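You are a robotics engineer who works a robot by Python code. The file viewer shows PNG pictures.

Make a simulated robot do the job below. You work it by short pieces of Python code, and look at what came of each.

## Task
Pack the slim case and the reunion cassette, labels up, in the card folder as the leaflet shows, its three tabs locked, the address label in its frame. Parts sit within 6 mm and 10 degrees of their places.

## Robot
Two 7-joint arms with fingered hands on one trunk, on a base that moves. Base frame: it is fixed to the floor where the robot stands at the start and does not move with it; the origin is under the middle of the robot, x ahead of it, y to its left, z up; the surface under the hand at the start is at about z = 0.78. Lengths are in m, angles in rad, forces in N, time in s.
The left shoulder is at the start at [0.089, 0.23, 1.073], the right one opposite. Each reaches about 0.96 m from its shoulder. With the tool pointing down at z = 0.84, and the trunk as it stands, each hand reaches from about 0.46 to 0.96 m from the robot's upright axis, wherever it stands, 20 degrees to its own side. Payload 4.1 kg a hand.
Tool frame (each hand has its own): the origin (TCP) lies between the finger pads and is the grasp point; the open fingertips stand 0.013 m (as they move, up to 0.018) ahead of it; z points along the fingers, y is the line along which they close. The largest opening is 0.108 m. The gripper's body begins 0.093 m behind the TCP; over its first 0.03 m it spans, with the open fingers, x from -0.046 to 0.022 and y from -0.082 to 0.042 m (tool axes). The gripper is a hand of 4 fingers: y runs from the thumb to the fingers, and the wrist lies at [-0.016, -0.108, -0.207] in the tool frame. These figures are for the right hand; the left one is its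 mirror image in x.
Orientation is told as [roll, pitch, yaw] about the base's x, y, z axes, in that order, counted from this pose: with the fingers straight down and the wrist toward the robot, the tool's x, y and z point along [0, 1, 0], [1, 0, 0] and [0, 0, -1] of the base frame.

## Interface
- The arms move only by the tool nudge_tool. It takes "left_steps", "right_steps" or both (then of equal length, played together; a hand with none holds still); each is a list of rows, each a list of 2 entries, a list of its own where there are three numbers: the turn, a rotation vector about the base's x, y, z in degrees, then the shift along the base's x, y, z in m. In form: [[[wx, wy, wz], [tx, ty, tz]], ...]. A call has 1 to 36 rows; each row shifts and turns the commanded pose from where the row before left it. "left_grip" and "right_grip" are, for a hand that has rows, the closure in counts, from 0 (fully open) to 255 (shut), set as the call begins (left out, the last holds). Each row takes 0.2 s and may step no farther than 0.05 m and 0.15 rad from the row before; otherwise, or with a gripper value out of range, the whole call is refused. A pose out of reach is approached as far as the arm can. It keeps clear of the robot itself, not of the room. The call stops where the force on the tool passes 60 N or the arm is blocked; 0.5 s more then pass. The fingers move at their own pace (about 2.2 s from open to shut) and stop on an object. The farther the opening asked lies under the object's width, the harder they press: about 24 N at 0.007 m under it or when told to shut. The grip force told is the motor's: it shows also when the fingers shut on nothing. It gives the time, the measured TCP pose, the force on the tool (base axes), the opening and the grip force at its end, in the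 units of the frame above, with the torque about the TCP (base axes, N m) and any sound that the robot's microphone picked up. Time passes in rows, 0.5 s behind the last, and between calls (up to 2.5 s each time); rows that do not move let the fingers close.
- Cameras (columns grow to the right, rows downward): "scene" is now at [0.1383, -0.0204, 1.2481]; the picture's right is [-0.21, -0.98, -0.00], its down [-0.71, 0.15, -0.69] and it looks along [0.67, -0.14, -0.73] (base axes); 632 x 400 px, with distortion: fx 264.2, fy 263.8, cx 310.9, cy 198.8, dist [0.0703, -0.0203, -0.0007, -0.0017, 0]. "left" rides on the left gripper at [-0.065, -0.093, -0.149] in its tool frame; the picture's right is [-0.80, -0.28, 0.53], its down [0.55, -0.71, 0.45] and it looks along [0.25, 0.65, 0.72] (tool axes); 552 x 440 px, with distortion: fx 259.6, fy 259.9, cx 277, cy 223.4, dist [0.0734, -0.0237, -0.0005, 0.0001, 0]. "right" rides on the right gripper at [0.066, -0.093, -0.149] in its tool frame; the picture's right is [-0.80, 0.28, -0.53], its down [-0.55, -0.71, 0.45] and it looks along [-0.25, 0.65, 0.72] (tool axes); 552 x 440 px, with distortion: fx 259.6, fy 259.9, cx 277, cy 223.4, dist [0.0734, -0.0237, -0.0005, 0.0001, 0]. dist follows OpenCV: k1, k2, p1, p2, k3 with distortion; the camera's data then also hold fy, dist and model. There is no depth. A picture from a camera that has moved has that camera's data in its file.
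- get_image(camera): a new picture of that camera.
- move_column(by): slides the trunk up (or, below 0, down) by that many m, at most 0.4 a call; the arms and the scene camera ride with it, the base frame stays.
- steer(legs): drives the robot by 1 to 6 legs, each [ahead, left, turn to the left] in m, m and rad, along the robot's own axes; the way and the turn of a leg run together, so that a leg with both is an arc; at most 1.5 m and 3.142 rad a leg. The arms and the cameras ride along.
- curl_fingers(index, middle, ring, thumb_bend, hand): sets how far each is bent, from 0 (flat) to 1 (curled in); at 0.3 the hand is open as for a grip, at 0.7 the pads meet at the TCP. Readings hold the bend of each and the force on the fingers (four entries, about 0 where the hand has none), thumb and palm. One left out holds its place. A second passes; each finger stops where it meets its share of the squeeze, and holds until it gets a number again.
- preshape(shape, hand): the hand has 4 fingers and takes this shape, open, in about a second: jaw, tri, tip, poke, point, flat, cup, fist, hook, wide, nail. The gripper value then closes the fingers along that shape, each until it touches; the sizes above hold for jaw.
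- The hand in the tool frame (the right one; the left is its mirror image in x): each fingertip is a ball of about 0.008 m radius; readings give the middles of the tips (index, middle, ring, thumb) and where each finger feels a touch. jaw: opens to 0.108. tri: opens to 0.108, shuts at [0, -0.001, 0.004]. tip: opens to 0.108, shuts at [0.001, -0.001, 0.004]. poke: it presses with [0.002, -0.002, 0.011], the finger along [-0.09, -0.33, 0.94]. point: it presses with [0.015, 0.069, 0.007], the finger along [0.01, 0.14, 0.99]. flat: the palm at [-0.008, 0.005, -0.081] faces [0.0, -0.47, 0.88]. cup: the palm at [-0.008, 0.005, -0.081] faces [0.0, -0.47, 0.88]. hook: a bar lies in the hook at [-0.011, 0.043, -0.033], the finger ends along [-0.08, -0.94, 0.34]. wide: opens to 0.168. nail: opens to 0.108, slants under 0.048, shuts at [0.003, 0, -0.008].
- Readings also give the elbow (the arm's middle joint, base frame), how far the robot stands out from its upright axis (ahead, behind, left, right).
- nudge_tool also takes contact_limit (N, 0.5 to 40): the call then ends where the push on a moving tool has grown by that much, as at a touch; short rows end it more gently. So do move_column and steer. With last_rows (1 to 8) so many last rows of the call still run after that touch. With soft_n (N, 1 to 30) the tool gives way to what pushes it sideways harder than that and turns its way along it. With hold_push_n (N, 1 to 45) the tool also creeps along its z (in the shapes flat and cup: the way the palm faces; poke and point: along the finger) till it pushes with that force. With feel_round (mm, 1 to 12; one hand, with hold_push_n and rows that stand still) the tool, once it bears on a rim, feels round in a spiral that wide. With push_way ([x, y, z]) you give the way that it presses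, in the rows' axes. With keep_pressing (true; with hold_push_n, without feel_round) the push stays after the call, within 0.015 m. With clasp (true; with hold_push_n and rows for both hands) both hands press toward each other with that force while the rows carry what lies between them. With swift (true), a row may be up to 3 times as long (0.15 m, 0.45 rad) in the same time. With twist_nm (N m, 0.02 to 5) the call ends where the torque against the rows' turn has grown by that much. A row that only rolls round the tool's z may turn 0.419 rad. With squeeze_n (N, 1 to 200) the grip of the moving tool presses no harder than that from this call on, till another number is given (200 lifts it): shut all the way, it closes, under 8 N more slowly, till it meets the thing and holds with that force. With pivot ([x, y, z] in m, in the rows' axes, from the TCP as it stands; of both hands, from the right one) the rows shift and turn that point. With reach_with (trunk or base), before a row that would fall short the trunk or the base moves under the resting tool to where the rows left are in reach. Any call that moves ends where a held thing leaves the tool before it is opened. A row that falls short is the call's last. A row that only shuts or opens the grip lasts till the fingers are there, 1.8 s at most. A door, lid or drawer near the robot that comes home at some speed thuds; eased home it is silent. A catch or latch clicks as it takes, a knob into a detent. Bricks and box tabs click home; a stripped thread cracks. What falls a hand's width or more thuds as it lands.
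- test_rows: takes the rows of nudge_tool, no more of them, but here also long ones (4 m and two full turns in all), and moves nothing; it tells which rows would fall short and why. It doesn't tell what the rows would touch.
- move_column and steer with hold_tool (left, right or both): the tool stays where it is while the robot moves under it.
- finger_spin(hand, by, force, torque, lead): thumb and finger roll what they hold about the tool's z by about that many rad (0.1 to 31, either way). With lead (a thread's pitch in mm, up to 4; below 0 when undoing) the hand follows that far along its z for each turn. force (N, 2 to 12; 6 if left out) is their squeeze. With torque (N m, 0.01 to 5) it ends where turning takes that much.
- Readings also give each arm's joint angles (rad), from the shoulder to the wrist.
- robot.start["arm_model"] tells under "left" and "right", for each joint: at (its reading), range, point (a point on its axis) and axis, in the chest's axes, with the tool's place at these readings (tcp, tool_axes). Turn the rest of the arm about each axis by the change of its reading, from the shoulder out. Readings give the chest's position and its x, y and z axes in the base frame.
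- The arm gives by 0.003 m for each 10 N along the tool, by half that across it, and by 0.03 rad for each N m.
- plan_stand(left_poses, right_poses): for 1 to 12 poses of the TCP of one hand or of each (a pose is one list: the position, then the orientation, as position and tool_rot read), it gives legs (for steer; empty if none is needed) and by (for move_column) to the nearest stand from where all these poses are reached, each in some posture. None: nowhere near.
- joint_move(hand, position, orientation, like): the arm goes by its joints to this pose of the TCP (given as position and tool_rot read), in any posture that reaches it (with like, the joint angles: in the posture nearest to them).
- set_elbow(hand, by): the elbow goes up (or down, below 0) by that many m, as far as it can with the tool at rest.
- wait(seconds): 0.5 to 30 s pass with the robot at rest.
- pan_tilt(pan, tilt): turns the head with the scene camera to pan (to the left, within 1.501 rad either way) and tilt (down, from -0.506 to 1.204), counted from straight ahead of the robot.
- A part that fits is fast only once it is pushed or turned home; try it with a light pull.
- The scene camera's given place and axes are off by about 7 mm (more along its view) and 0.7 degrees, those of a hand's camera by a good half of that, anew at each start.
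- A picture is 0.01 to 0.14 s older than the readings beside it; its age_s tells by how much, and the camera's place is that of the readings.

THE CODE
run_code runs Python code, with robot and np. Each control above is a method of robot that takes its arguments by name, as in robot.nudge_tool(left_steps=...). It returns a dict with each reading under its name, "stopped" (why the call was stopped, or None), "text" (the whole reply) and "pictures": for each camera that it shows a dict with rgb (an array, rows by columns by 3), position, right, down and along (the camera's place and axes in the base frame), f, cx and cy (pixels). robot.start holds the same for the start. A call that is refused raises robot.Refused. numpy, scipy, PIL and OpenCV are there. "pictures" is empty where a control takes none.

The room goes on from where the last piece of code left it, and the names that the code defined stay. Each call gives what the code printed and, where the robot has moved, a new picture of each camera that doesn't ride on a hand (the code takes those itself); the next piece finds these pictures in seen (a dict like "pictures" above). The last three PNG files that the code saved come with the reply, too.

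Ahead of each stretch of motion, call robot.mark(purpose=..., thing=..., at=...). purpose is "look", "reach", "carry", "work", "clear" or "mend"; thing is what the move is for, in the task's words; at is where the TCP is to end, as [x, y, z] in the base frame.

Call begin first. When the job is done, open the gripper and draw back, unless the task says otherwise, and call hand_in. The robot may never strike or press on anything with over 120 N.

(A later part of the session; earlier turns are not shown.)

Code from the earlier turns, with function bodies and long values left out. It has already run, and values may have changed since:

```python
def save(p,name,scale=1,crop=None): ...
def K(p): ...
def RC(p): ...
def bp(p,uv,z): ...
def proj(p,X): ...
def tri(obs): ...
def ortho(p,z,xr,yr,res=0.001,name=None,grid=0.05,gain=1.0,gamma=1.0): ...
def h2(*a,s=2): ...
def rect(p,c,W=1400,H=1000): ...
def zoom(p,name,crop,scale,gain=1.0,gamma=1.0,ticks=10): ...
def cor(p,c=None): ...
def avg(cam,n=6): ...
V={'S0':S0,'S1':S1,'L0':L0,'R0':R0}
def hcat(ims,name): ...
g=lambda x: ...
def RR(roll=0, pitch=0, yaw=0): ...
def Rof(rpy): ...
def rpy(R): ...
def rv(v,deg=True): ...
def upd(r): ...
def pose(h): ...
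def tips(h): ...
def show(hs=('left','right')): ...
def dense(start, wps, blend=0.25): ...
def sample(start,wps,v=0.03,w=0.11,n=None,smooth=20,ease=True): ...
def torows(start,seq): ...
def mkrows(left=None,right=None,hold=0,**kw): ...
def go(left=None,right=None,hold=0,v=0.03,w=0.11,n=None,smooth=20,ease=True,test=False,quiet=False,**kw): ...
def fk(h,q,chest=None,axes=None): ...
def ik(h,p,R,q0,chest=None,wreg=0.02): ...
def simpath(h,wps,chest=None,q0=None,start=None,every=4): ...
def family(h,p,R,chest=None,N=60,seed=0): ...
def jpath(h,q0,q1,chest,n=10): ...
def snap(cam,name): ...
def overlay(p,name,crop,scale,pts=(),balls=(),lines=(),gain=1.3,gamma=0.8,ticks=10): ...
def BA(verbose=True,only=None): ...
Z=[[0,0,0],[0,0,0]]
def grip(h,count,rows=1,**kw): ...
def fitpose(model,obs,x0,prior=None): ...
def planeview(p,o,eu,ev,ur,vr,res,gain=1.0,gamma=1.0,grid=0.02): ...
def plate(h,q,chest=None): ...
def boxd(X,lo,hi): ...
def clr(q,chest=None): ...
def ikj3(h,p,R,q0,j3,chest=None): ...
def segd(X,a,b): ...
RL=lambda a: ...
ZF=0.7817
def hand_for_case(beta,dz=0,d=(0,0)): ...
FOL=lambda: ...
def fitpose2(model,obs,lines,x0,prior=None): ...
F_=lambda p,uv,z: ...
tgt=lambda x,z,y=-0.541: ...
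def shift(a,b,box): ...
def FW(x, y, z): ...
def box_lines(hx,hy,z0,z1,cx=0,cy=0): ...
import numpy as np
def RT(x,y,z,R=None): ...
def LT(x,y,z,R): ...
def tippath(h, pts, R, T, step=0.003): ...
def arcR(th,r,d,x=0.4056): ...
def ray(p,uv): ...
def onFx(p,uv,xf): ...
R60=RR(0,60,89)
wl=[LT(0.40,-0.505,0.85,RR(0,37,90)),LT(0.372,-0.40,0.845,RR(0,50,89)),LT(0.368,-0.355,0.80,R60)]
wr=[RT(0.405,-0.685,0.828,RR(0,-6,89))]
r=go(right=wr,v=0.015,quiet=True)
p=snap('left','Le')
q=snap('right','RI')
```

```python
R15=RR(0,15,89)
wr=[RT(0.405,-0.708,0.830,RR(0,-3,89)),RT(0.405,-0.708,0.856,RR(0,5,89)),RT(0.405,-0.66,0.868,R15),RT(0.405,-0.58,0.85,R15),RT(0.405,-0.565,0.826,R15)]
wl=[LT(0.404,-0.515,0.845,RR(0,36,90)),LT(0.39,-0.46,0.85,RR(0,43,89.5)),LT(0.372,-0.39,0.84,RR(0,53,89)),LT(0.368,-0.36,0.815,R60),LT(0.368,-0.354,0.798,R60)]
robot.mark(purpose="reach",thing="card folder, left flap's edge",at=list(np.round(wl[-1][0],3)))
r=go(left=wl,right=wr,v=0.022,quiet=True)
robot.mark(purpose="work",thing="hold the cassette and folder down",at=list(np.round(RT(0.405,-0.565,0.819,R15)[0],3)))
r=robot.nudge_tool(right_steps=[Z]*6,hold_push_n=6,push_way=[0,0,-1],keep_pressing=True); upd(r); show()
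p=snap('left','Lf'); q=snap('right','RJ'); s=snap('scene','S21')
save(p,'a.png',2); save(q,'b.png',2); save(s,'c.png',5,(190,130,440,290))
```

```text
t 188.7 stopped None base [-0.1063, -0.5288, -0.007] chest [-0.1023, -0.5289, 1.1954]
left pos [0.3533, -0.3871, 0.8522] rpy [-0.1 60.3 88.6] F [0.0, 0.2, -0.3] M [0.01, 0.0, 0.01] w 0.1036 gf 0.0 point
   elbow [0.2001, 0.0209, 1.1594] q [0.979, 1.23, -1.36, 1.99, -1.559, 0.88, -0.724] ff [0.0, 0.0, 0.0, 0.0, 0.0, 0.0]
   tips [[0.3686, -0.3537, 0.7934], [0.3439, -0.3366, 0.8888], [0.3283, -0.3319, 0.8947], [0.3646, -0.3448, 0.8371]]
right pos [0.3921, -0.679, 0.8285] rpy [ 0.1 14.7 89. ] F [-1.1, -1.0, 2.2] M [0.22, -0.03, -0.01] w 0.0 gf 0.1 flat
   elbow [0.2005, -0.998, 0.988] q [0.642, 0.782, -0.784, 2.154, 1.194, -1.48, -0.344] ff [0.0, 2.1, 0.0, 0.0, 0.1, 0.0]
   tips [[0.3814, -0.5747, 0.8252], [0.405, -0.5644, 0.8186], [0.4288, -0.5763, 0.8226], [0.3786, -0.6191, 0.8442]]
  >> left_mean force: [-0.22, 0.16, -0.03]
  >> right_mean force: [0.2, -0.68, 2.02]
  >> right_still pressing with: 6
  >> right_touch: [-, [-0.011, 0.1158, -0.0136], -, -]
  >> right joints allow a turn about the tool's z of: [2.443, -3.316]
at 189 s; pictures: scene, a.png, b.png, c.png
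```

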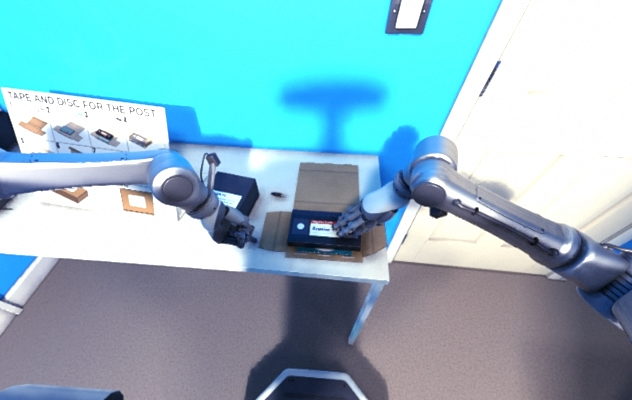

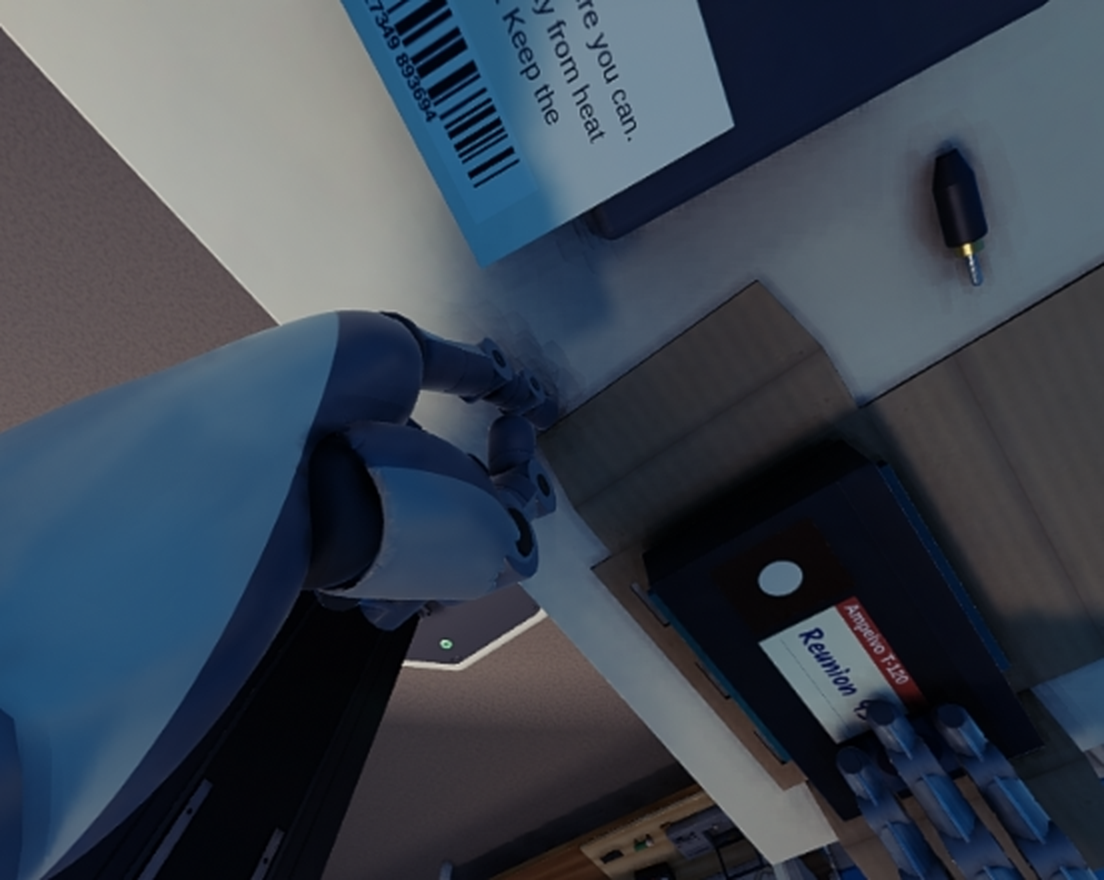

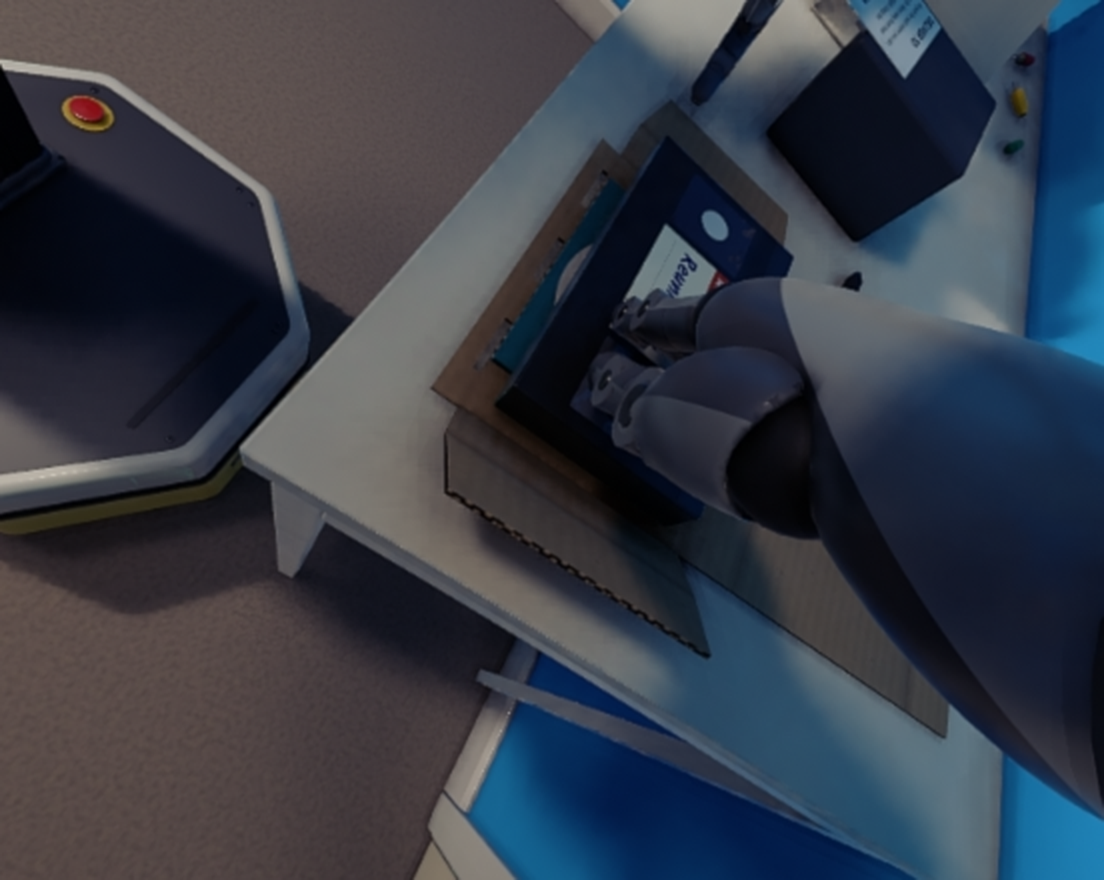

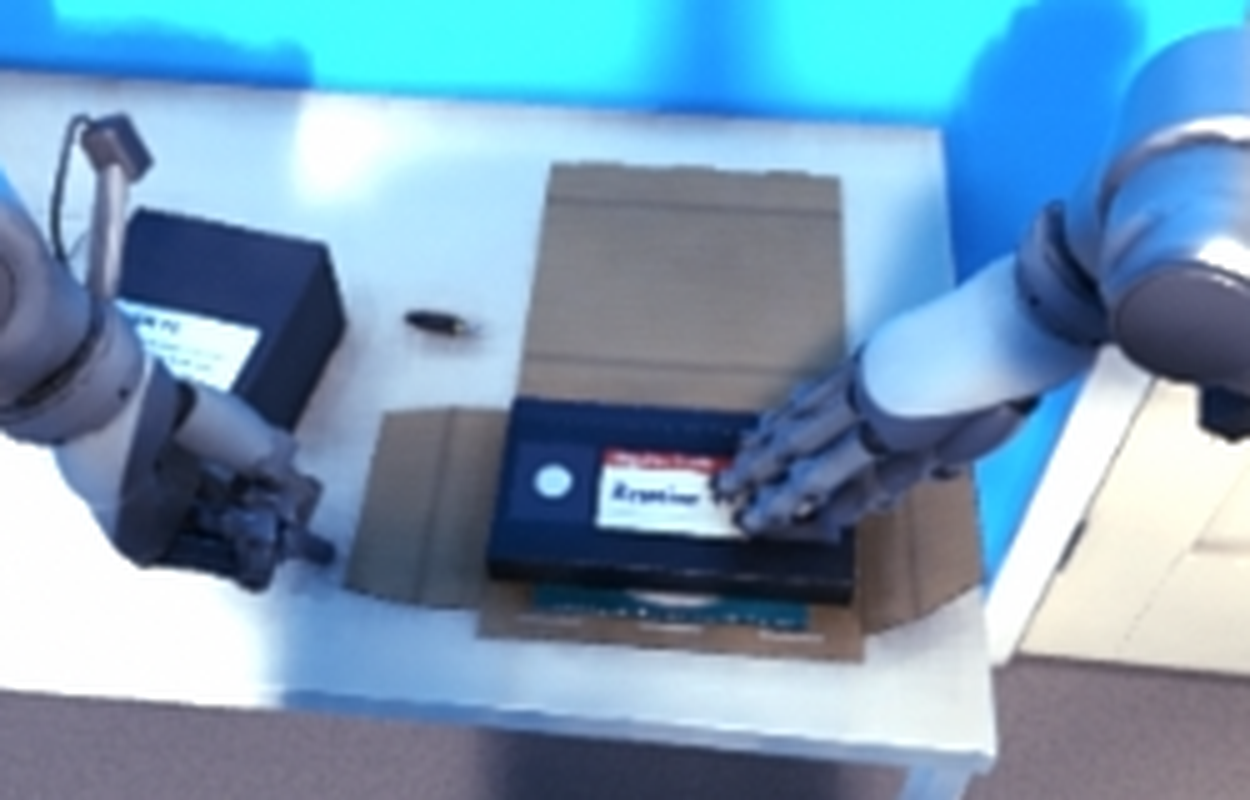

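```python
print(r['left_fingertips'][0]); print('edge',bp(V['Lf'],[(268,217),(378.5,140)],ZF))
robot.mark(purpose="work",thing="card folder, nail under the left flap",at=list(np.round(LT(0.368,-0.369,0.7885,R60)[0],3)))
rows=[Z]*4+[[[0,0,0],[0,-0.002,0]]]*5+[[[0,0,0],[0,-0.001,0]]]*5+[Z]*3
r=robot.nudge_tool(left_steps=rows,hold_push_n=3,push_way=[0,0,-1],keep_pressing=True); upd(r); show()
p=snap('left','Lg'); q=snap('right','RK')
zoom(p,'a.png',(220,120,400,290),6,gain=2,gamma=0.7); zoom(q,'b.png',(290,10,410,130),8,gain=2,gamma=0.7)
```

```text
[-0.0145, 0.0678, -0.0002]
edge [[ 0.3571212  -0.36406022  0.7817    ]
 [ 0.46888177 -0.36782963  0.7817    ]]
t 192.7 stopped None base [-0.1063, -0.5288, -0.007] chest [-0.1036, -0.5281, 1.194]
left pos [0.353, -0.3993, 0.8488] rpy [-0.2 59.9 88.7] F [-0.9, 3.8, 3.2] M [0.37, -0.03, 0.12] w 0.0 gf 0.0 point
   elbow [0.2086, 0.0095, 1.1527] q [0.99, 1.194, -1.363, 1.988, -1.595, 0.89, -0.668] ff [5.7, 0.1, 0.0, 0.1, 0.1, 0.0]
   tips [[0.3686, -0.3637, 0.7899], [0.3435, -0.3491, 0.8857], [0.3278, -0.3444, 0.8916], [0.3642, -0.3569, 0.834]]
right pos [0.3924, -0.6754, 0.8248] rpy [-0.2 13.8 89. ] F [0.2, 2.1, 6.1] M [0.74, -0.11, 0.01] w 0.0 gf 0.1 flat
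   elbow [0.196, -1.003, 0.9879] q [0.63, 0.78, -0.782, 2.149, 1.19, -1.459, -0.36] ff [0.1, 6.5, 0.0, 0.0, 0.0, 0.1]
   tips [[0.3803, -0.5697, 0.8246], [0.4061, -0.559, 0.8183], [0.4292, -0.5714, 0.8223], [0.3787, -0.6158, 0.8414]]
  >> left_mean force: [-0.84, 4.1, 4.33]
  >> left_still pressing with: 3
  >> left_touch: [[-0.0173, 0.0737, 0.0046], -, -, -]
  >> right_mean force: [-0.01, 1.21, 6.56]
  >> right_still pressing with: 6
  >> right_touch: [-, [-0.0115, 0.1166, -0.0161], -, -]
  >> left joints allow a turn about the tool's z of: [3.84, -6.283]
at 193 s; pictures: scene, a.png, b.png
```

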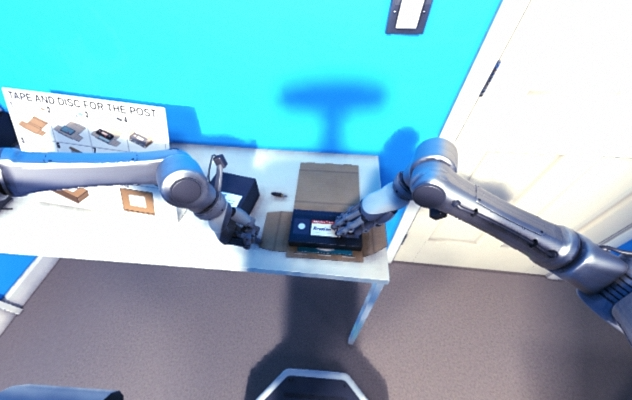

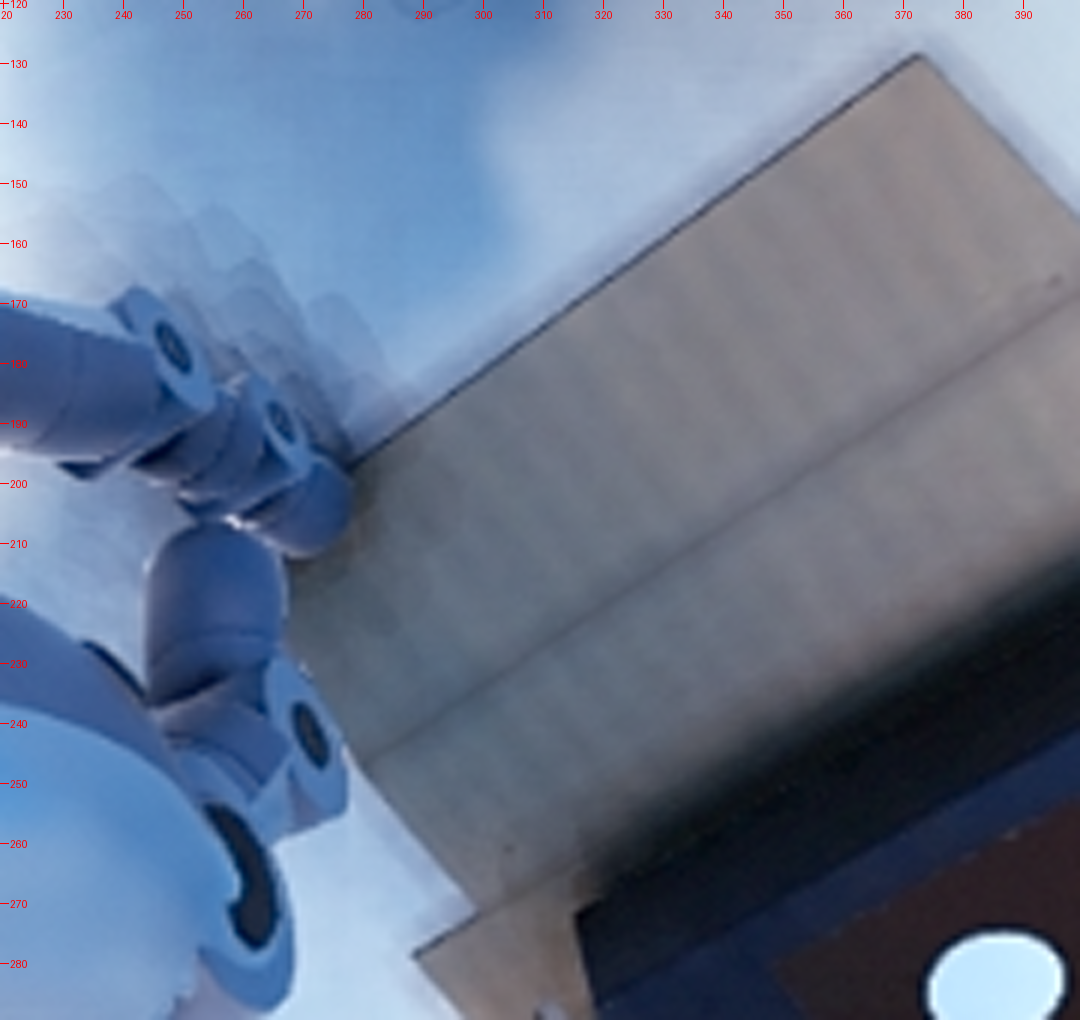

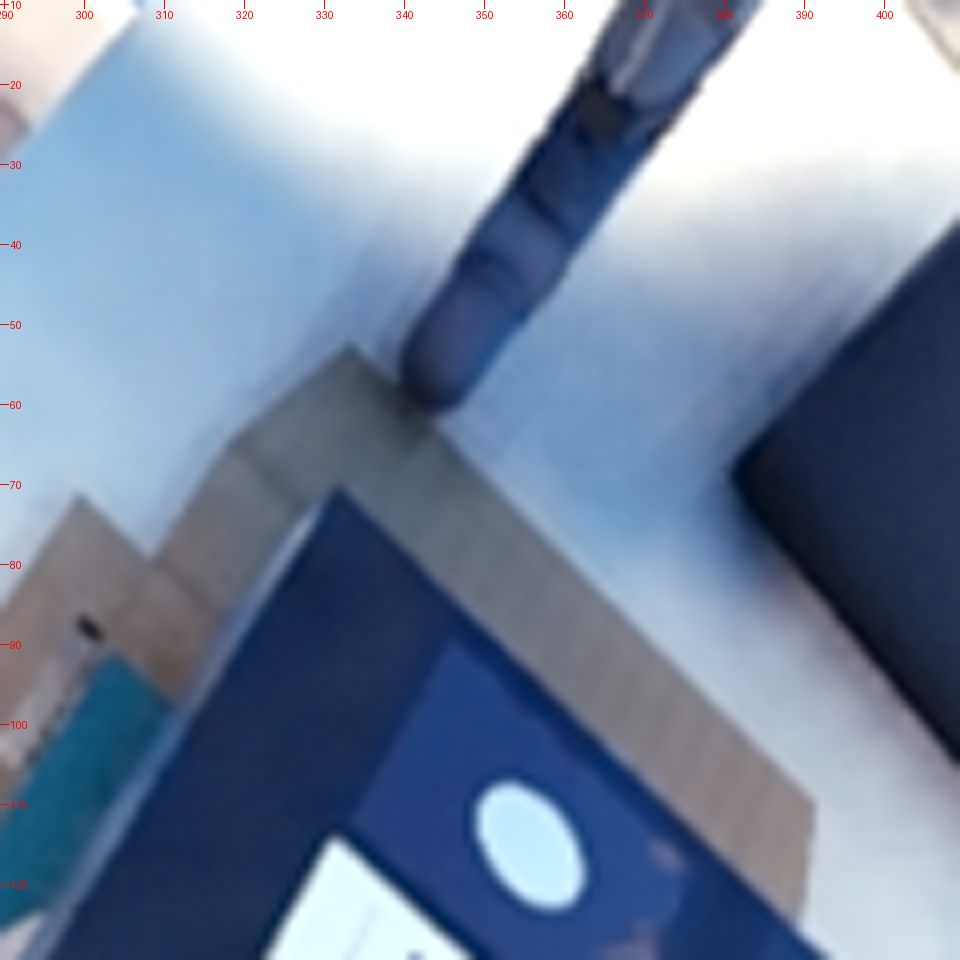

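```python
L=box_lines(0.0515,0.0935,0.0052,0.0302)+box_lines(0.062,0.071,0,0.0052)
overlay(V['Lg'],'a.png',(260,160,552,440),4,lines=L+FOL(),gain=2,gamma=0.7)
overlay(V['RK'],'b.png',(190,40,420,350),4,lines=L+FOL(),gain=2,gamma=0.7)
overlay(V['RJ'],'c.png',(190,40,420,350),4,lines=L+FOL(),gain=2,gamma=0.7)
```

```text
at 193 s; pictures: a.png, b.png, c.png
```

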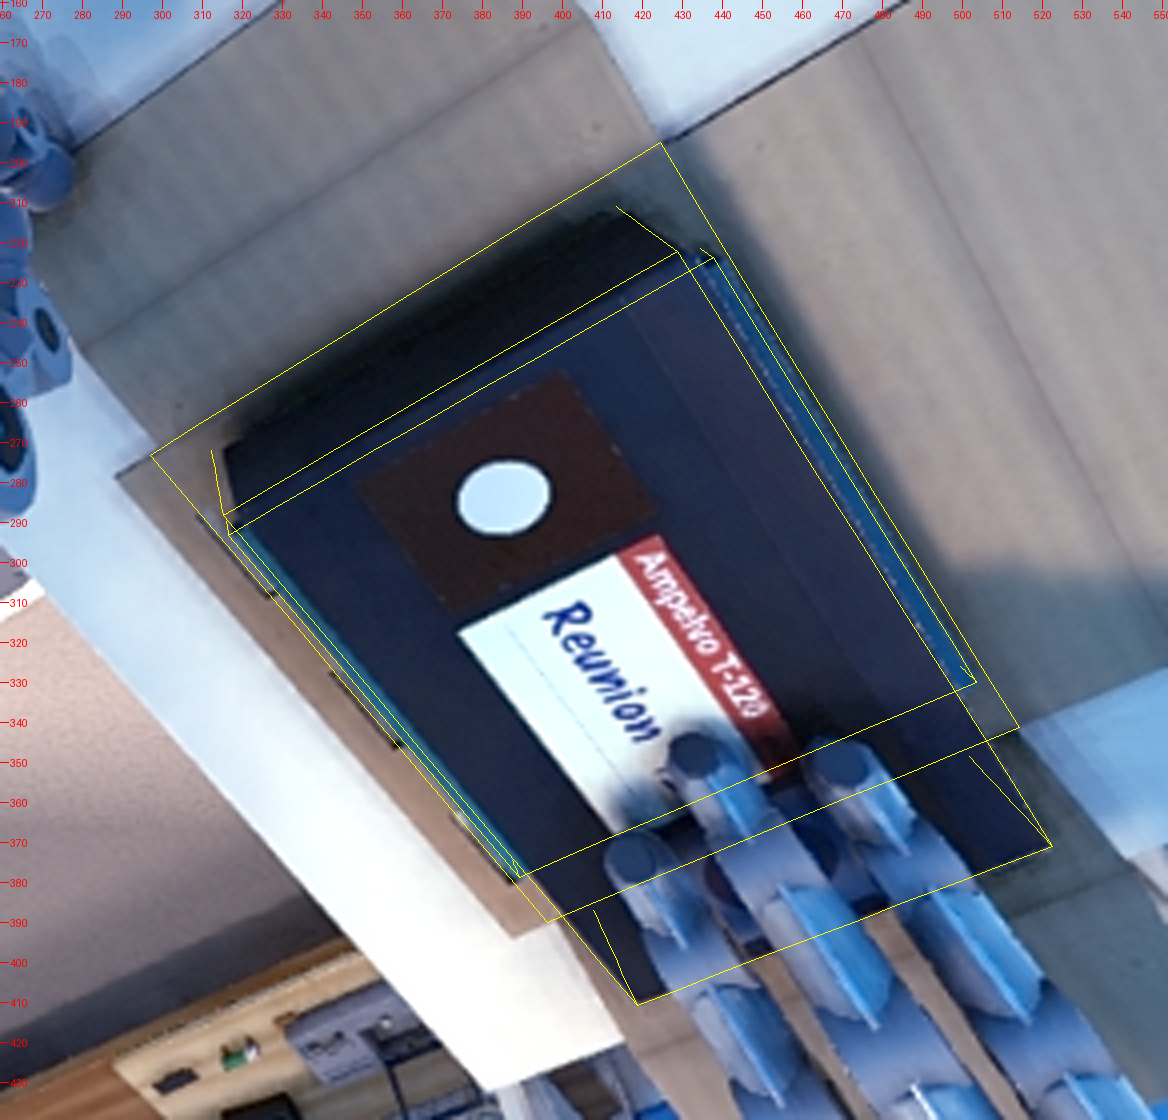

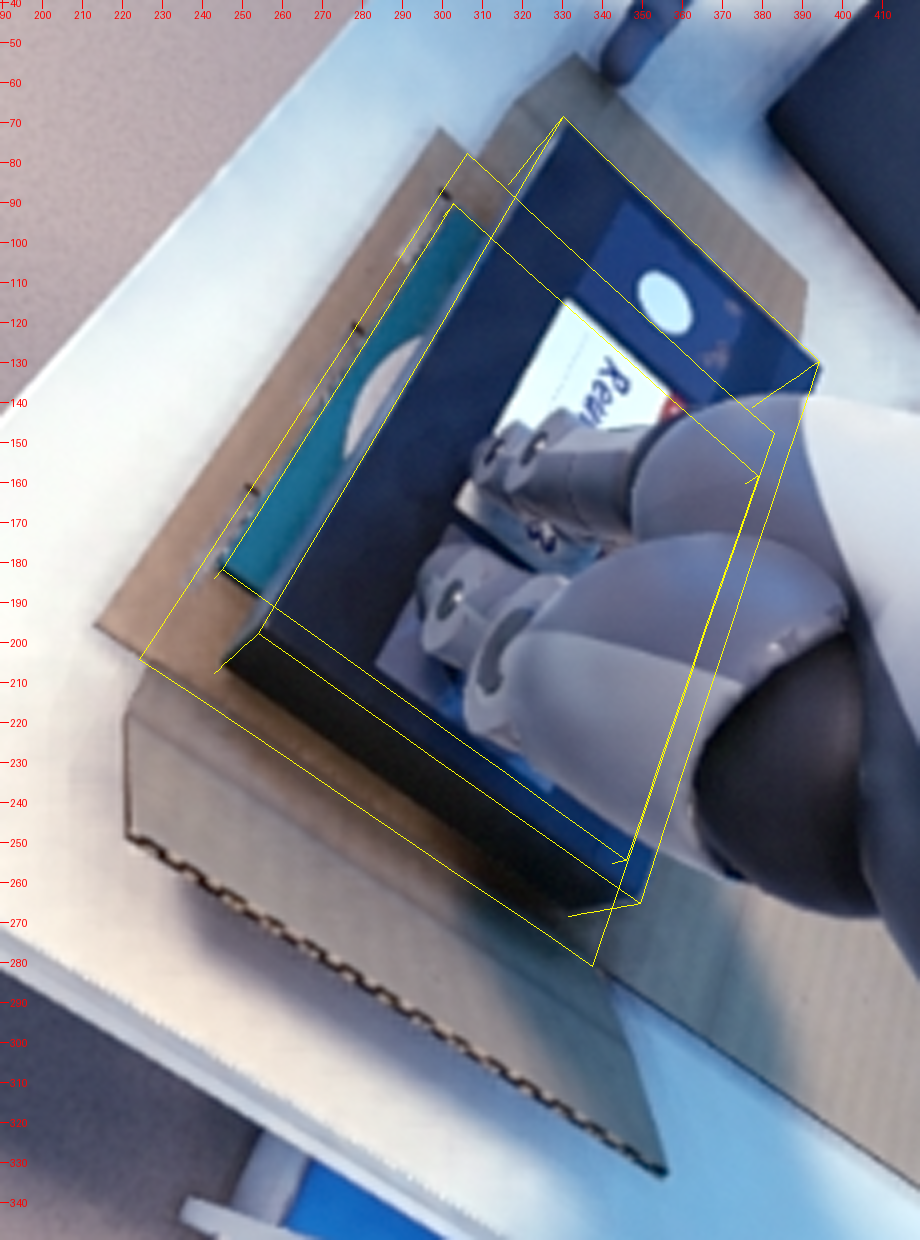

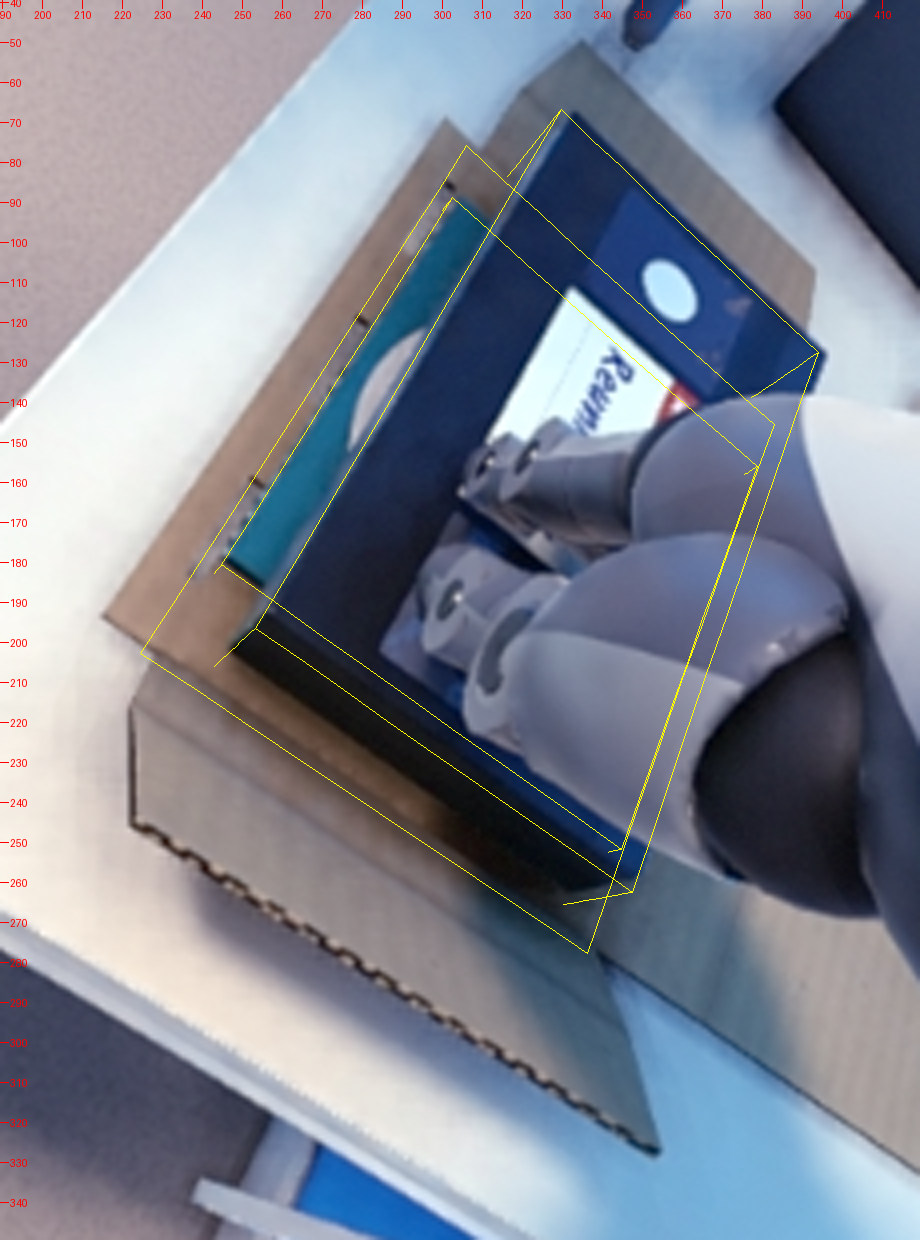

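```python
robot.mark(purpose="work",thing="card folder, lift the left flap",at=list(np.round(LT(0.368,-0.369,0.80,R60)[0],3)))
rows=[[[0,0,0],[0,-0.0001,0.0015]]]*4+[[[0,0,0],[0,-0.0003,0.002]]]*2+[Z]*2
r=robot.nudge_tool(left_steps=rows); upd(r); show()
p=snap('left','Lh'); q=snap('right','RL')
zoom(p,'a.png',(220,120,400,290),6,gain=2,gamma=0.7); zoom(q,'b.png',(290,10,410,130),8,gain=2,gamma=0.7)
```

```text
t 194.7 stopped None base [-0.1063, -0.5287, -0.007] chest [-0.1032, -0.5282, 1.194]
left pos [0.3523, -0.402, 0.8587] rpy [-0.1 60.  88.9] F [1.4, 3.3, 0.4] M [0.2, 0.01, 0.08] w 0.0 gf 0.1 point
   elbow [0.207, 0.0142, 1.1604] q [1.0, 1.203, -1.354, 2.005, -1.585, 0.901, -0.656] ff [3.0, 0.0, 0.0, 0.0, 0.1, 0.0]
   tips [[0.3683, -0.3686, 0.8007], [0.3427, -0.3517, 0.8955], [0.327, -0.3471, 0.9014], [0.3634, -0.3596, 0.8438]]
right pos [0.3927, -0.6759, 0.8252] rpy [-0.2 13.8 89.1] F [0.5, 1.0, 6.9] M [0.8, -0.06, 0.06] w 0.0 gf 0.1 flat
   elbow [0.1979, -0.9996, 0.989] q [0.632, 0.782, -0.78, 2.149, 1.192, -1.461, -0.36] ff [0.0, 6.9, 0.0, 0.0, 0.0, 0.0]
   tips [[0.3823, -0.5724, 0.8222], [0.4067, -0.5604, 0.8183], [0.4293, -0.5719, 0.8227], [0.3789, -0.6163, 0.8418]]
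  >> left_mean force: [-0.02, 2.81, -0.27]
  >> left_touch: [[-0.02, 0.0734, 0.0066], -, -, -]
  >> right_mean force: [-0.68, 0.55, 6.76]
  >> right_still pressing with: 6
  >> right_touch: [-, [-0.0124, 0.115, -0.0152], -, -]
  >> left joints allow a turn about the tool's z of: [3.84, -6.283]
at 195 s; pictures: scene, a.png, b.png
```

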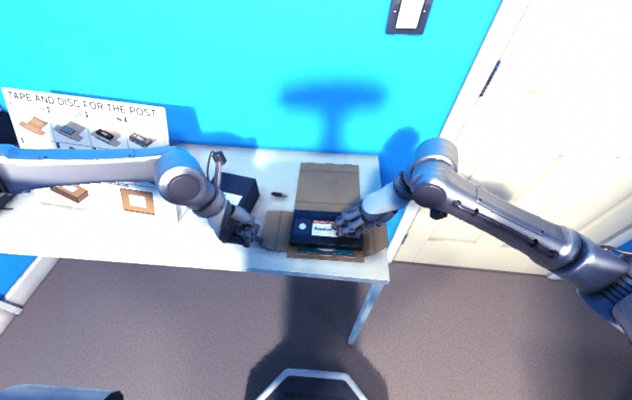

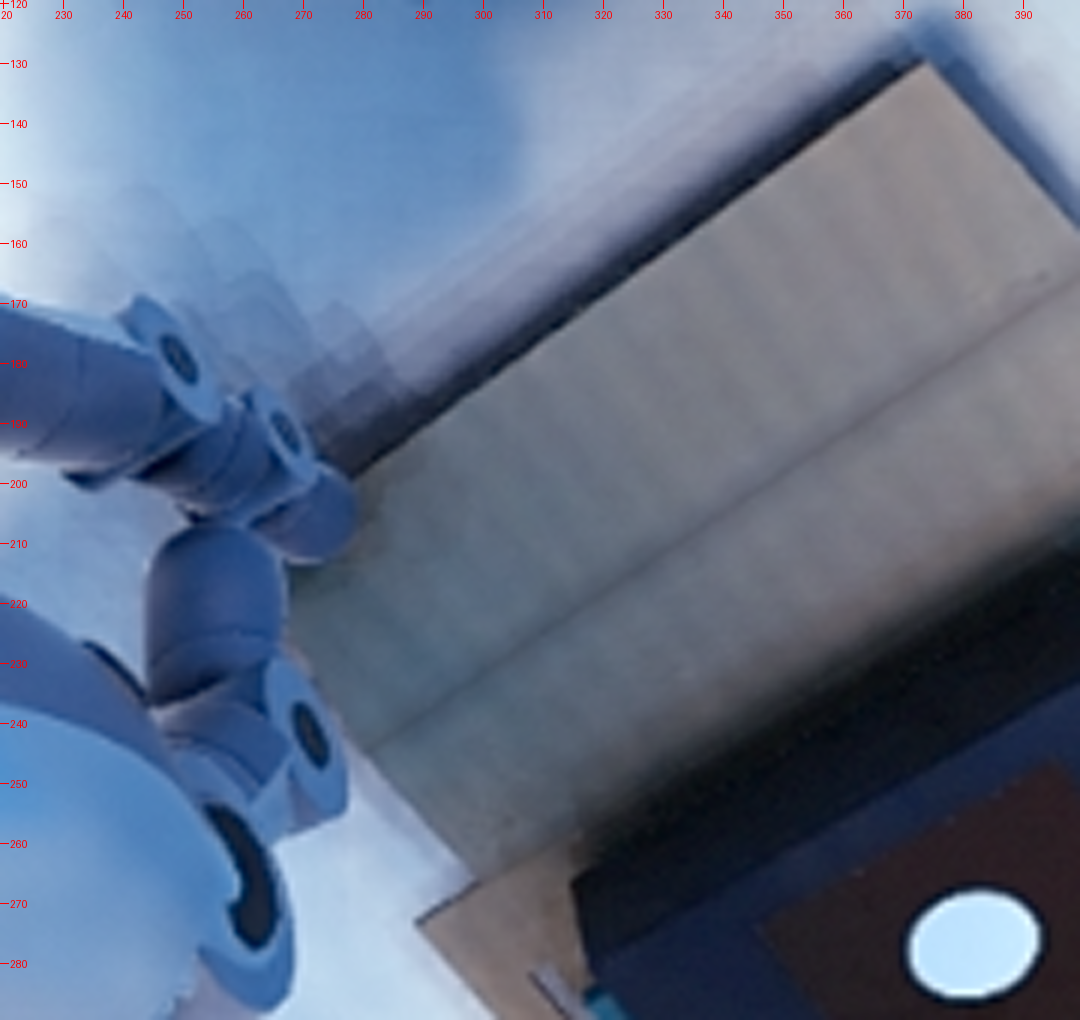

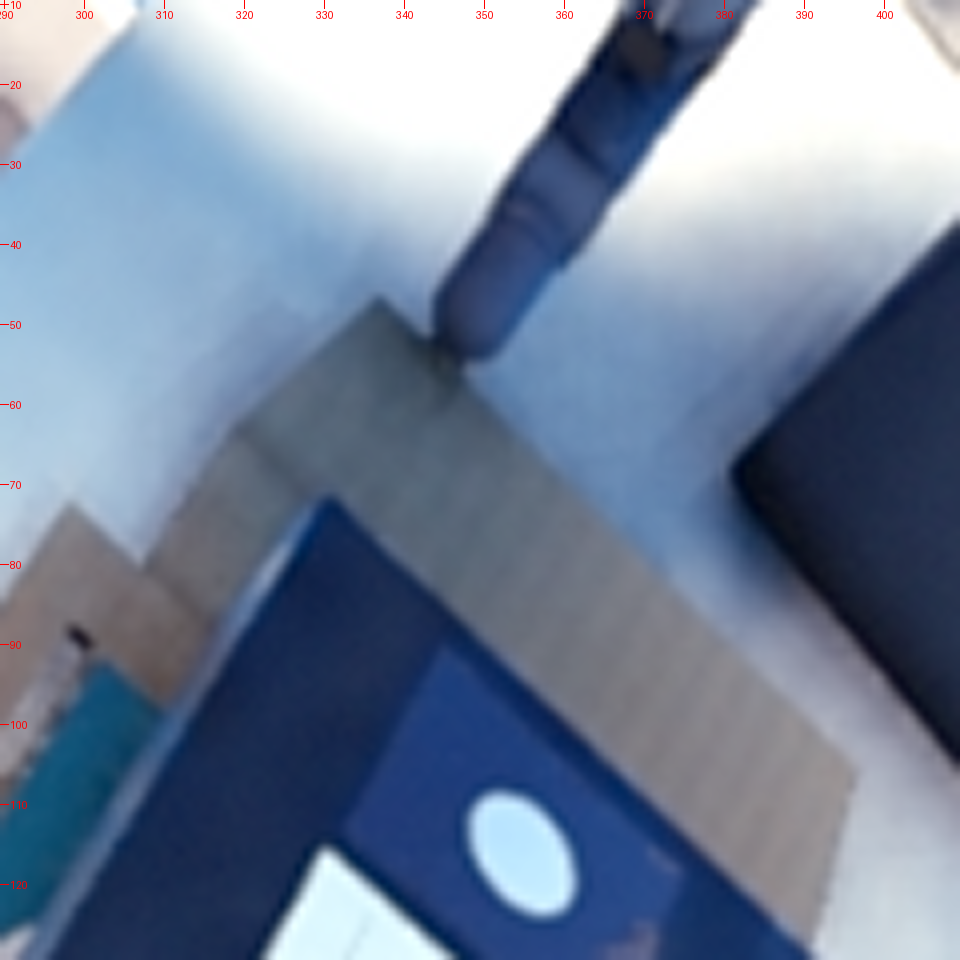

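```python
p0,R0=pose('left')
NL=np.array([-0.017,0.0738,0.0058])
C=p0+R0@NL; print('contact',C)
th0=np.arcsin((C[2]-0.781)/0.0735); HL=np.array([C[1]-0.0735*np.cos(th0),0.781]); print(np.degrees(th0),HL)
rc=0.0735-0.0027
ths=np.linspace(th0,np.radians(93),19)
P=np.c_[np.zeros(19),HL[0]+rc*np.cos(ths),HL[1]+rc*np.sin(ths)]
rows=[]
for i in range(1,19):
    dT=-15/10 if i>8 else 0     # pitch back as the wall nears upright
    rows.append([[-dT,0,0],list(P[i]-P[i-1])])
robot.mark(purpose="work",thing="card folder, left side wall",at=list(np.round(LT(0.368,-0.445,0.861,RR(0,45,89))[0],3)))
r=robot.nudge_tool(left_steps=rows[:9]+[Z]*2,pivot=list(R0@NL)); upd(r); show()
p=snap('left','Li'); q=snap('right','RM')
zoom(p,'a.png',(220,100,460,330),5,gain=2,gamma=0.7); zoom(q,'b.png',(280,0,440,160),7,gain=2,gamma=0.7)
```

```text
contact [ 0.36993876 -0.37049009  0.79187875]
8.511631873799919 [-0.44318055  0.781     ]
t 197.0 stopped None base [-0.1063, -0.5287, -0.007] chest [-0.1031, -0.5288, 1.1934]
left pos [0.3529, -0.4309, 0.9004] rpy [ 0.2 59.1 89.2] F [0.1, -0.7, 0.2] M [0.0, -0.02, 0.01] w 0.0 gf 0.0 point
   elbow [0.2306, -0.0022, 1.1748] q [1.096, 1.162, -1.323, 2.053, -1.574, 0.988, -0.529] ff [0.1, 0.0, 0.0, 0.1, 0.1, 0.0]
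   tips [[0.3687, -0.3966, 0.8429], [0.3433, -0.3812, 0.938], [0.3277, -0.3767, 0.944], [0.3639, -0.3882, 0.8862]]
right pos [0.3916, -0.677, 0.8253] rpy [-0.1 13.8 88.9] F [0.5, 0.4, 6.6] M [0.71, -0.08, -0.03] w 0.0 gf 0.1 flat
   elbow [0.1964, -0.9972, 0.9881] q [0.632, 0.782, -0.782, 2.149, 1.192, -1.463, -0.358] ff [0.0, 6.1, 0.1, 0.0, 0.1, 0.0]
   tips [[0.3816, -0.5734, 0.8223], [0.4052, -0.5613, 0.8176], [0.4285, -0.5731, 0.8227], [0.3781, -0.6174, 0.842]]
  >> left_mean force: [-0.03, -0.03, 0.2]
  >> right_mean force: [0.4, 0.32, 6.33]
  >> right_still pressing with: 6
  >> right_touch: [-, [-0.0111, 0.1159, -0.0163], -, -]
  >> left joints allow a turn about the tool's z of: [3.84, -6.283]
at 197 s; pictures: scene, a.png, b.png
```

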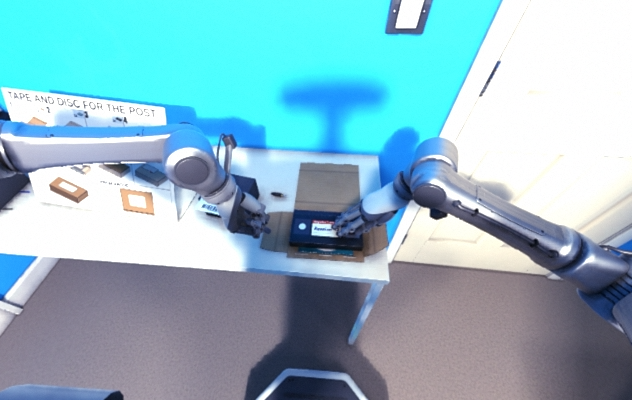

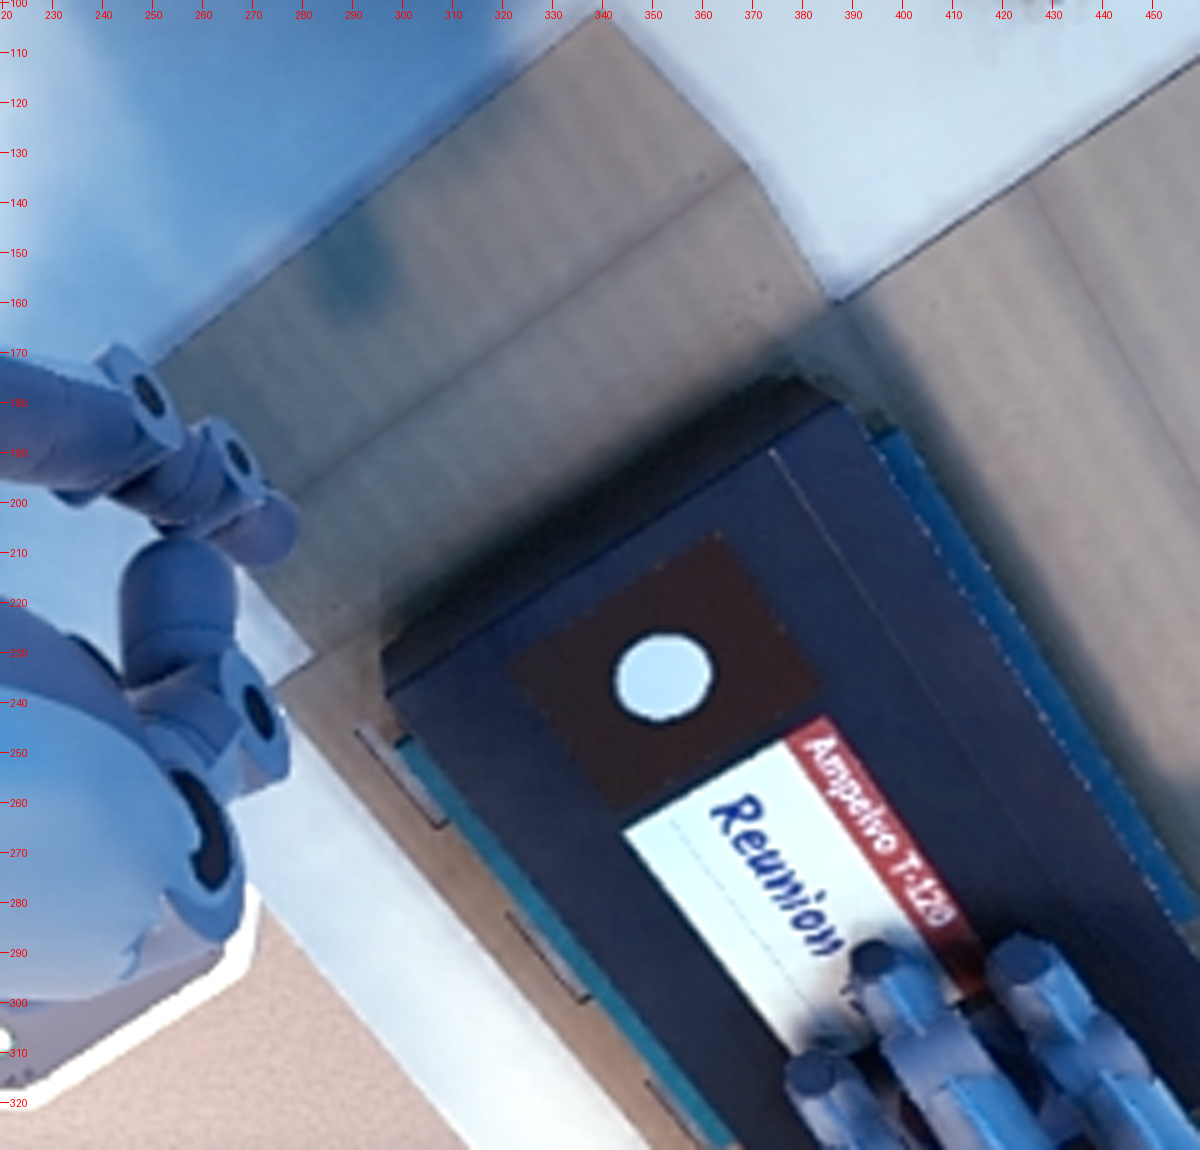

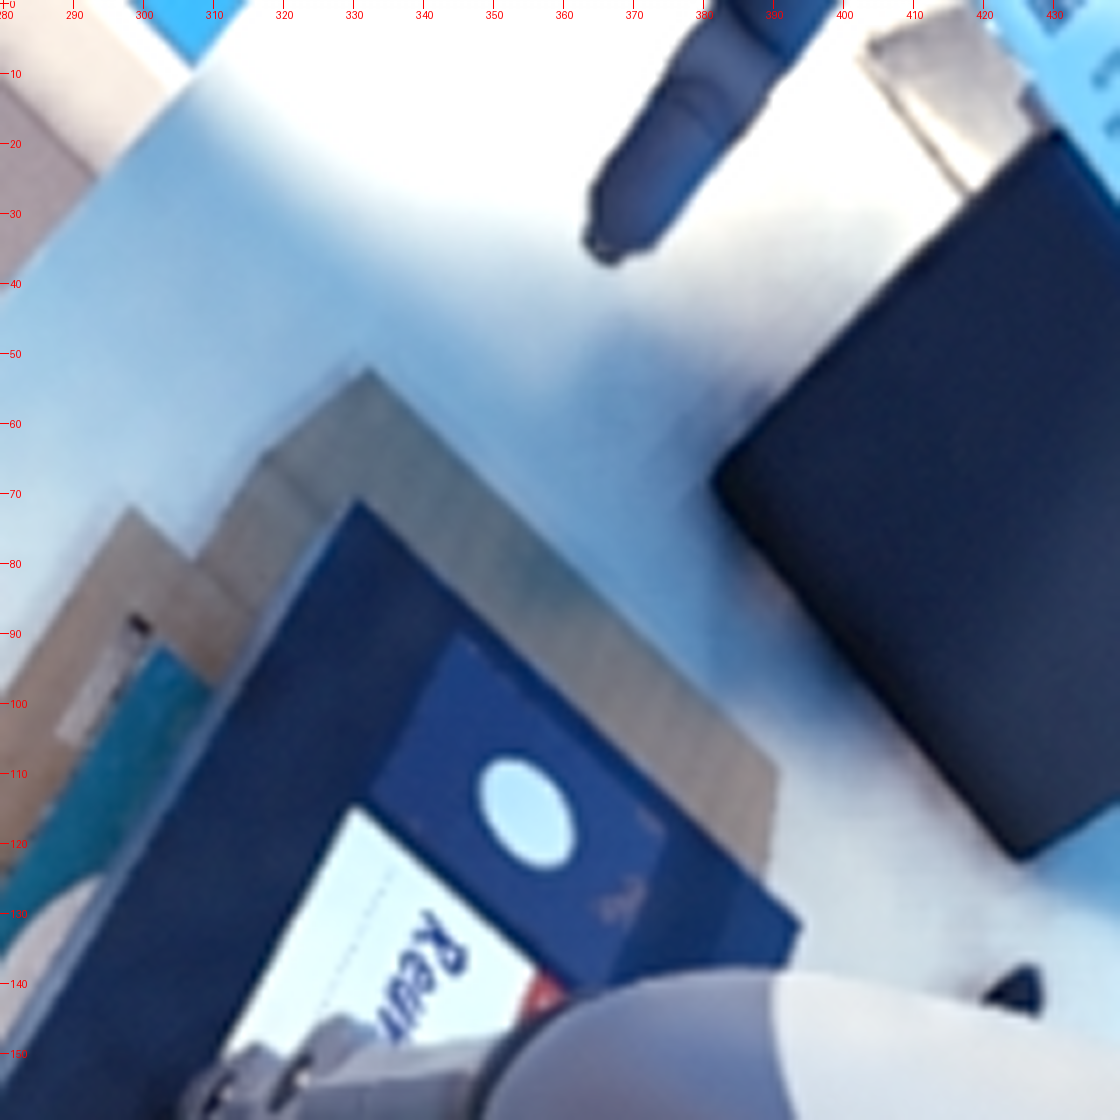

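```python
print('edge',bp(V['Li'],[(250,172.5),(339.5,101.5)],ZF+0.001))
print('base pts',F_(V['Li'],[(274.3,236.3),(386.5,160.3)],ZF))
R78=RR(0,78,88.3)
wl=[LT(0.368,-0.37,0.825,RR(0,68,88.7)),LT(0.368,-0.357,0.803,R78),LT(0.368,-0.356,0.794,R78)]
simpath('left',wl,every=2)
robot.mark(purpose="mend",thing="card folder, nail under the left flap",at=list(np.round(wl[-1][0],3)))
r=go(left=wl,v=0.015,quiet=True); show(('left',))
p=snap('left','Lj'); q=snap('right','RN')
zoom(p,'a.png',(180,60,420,290),5,gain=2,gamma=0.7); zoom(q,'b.png',(290,10,410,130),8,gain=2,gamma=0.7)
```

```text
edge [[ 0.35955053 -0.36882085  0.7827    ]
 [ 0.46750865 -0.37066154  0.7827    ]]
base pts [[-0.0756, 0.0961], [0.0656, 0.096]]
0 [ 0.351 -0.424  0.899] err 0.000 q [ 1.07  1.19 -1.32  2.05 -1.55  0.96 -0.58] elbow [0.223 0.007 1.169] wrist [ 0.337 -0.295  1.094]
2 [ 0.352 -0.392  0.886] err 0.000 q [ 0.89  1.28 -1.27  1.99 -1.38  0.82 -0.89] elbow [0.176 0.037 1.153] wrist [ 0.339 -0.237  1.061]
4 [ 0.352 -0.372  0.868] err 0.000 q [ 0.7   1.29 -1.19  1.91 -1.18  0.75 -1.23] elbow [0.141 0.051 1.124] wrist [ 0.341 -0.193  1.019]
5 [ 0.352 -0.37   0.861] err 0.000 q [ 0.68  1.29 -1.19  1.89 -1.17  0.74 -1.26] elbow [0.138 0.051 1.118] wrist [ 0.341 -0.189  1.01 ]
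t 199.1 stopped None base [-0.1063, -0.5288, -0.007] chest [-0.1035, -0.5285, 1.1934]
left pos [0.3529, -0.3682, 0.8621] rpy [-0.2 77.8 87.8] F [0.7, 0.5, -0.2] M [0.01, -0.04, -0.01] w 0.0 gf 0.0 point
   elbow [0.1357, 0.0474, 1.122] q [0.684, 1.295, -1.196, 1.895, -1.155, 0.738, -1.278] ff [0.0, 0.0, 0.1, 0.0, 0.0, 0.0]
   tips [[0.3691, -0.3554, 0.7971], [0.3445, -0.3089, 0.8819], [0.329, -0.3024, 0.8861], [0.3645, -0.3325, 0.8349]]
  >> right_still pressing with: 6
  >> right_touch: [-, [-0.0114, 0.116, -0.0163], -, -]
  >> left joints allow a turn about the tool's z of: [1.396, -6.283]
at 199 s; pictures: scene, a.png, b.png
```

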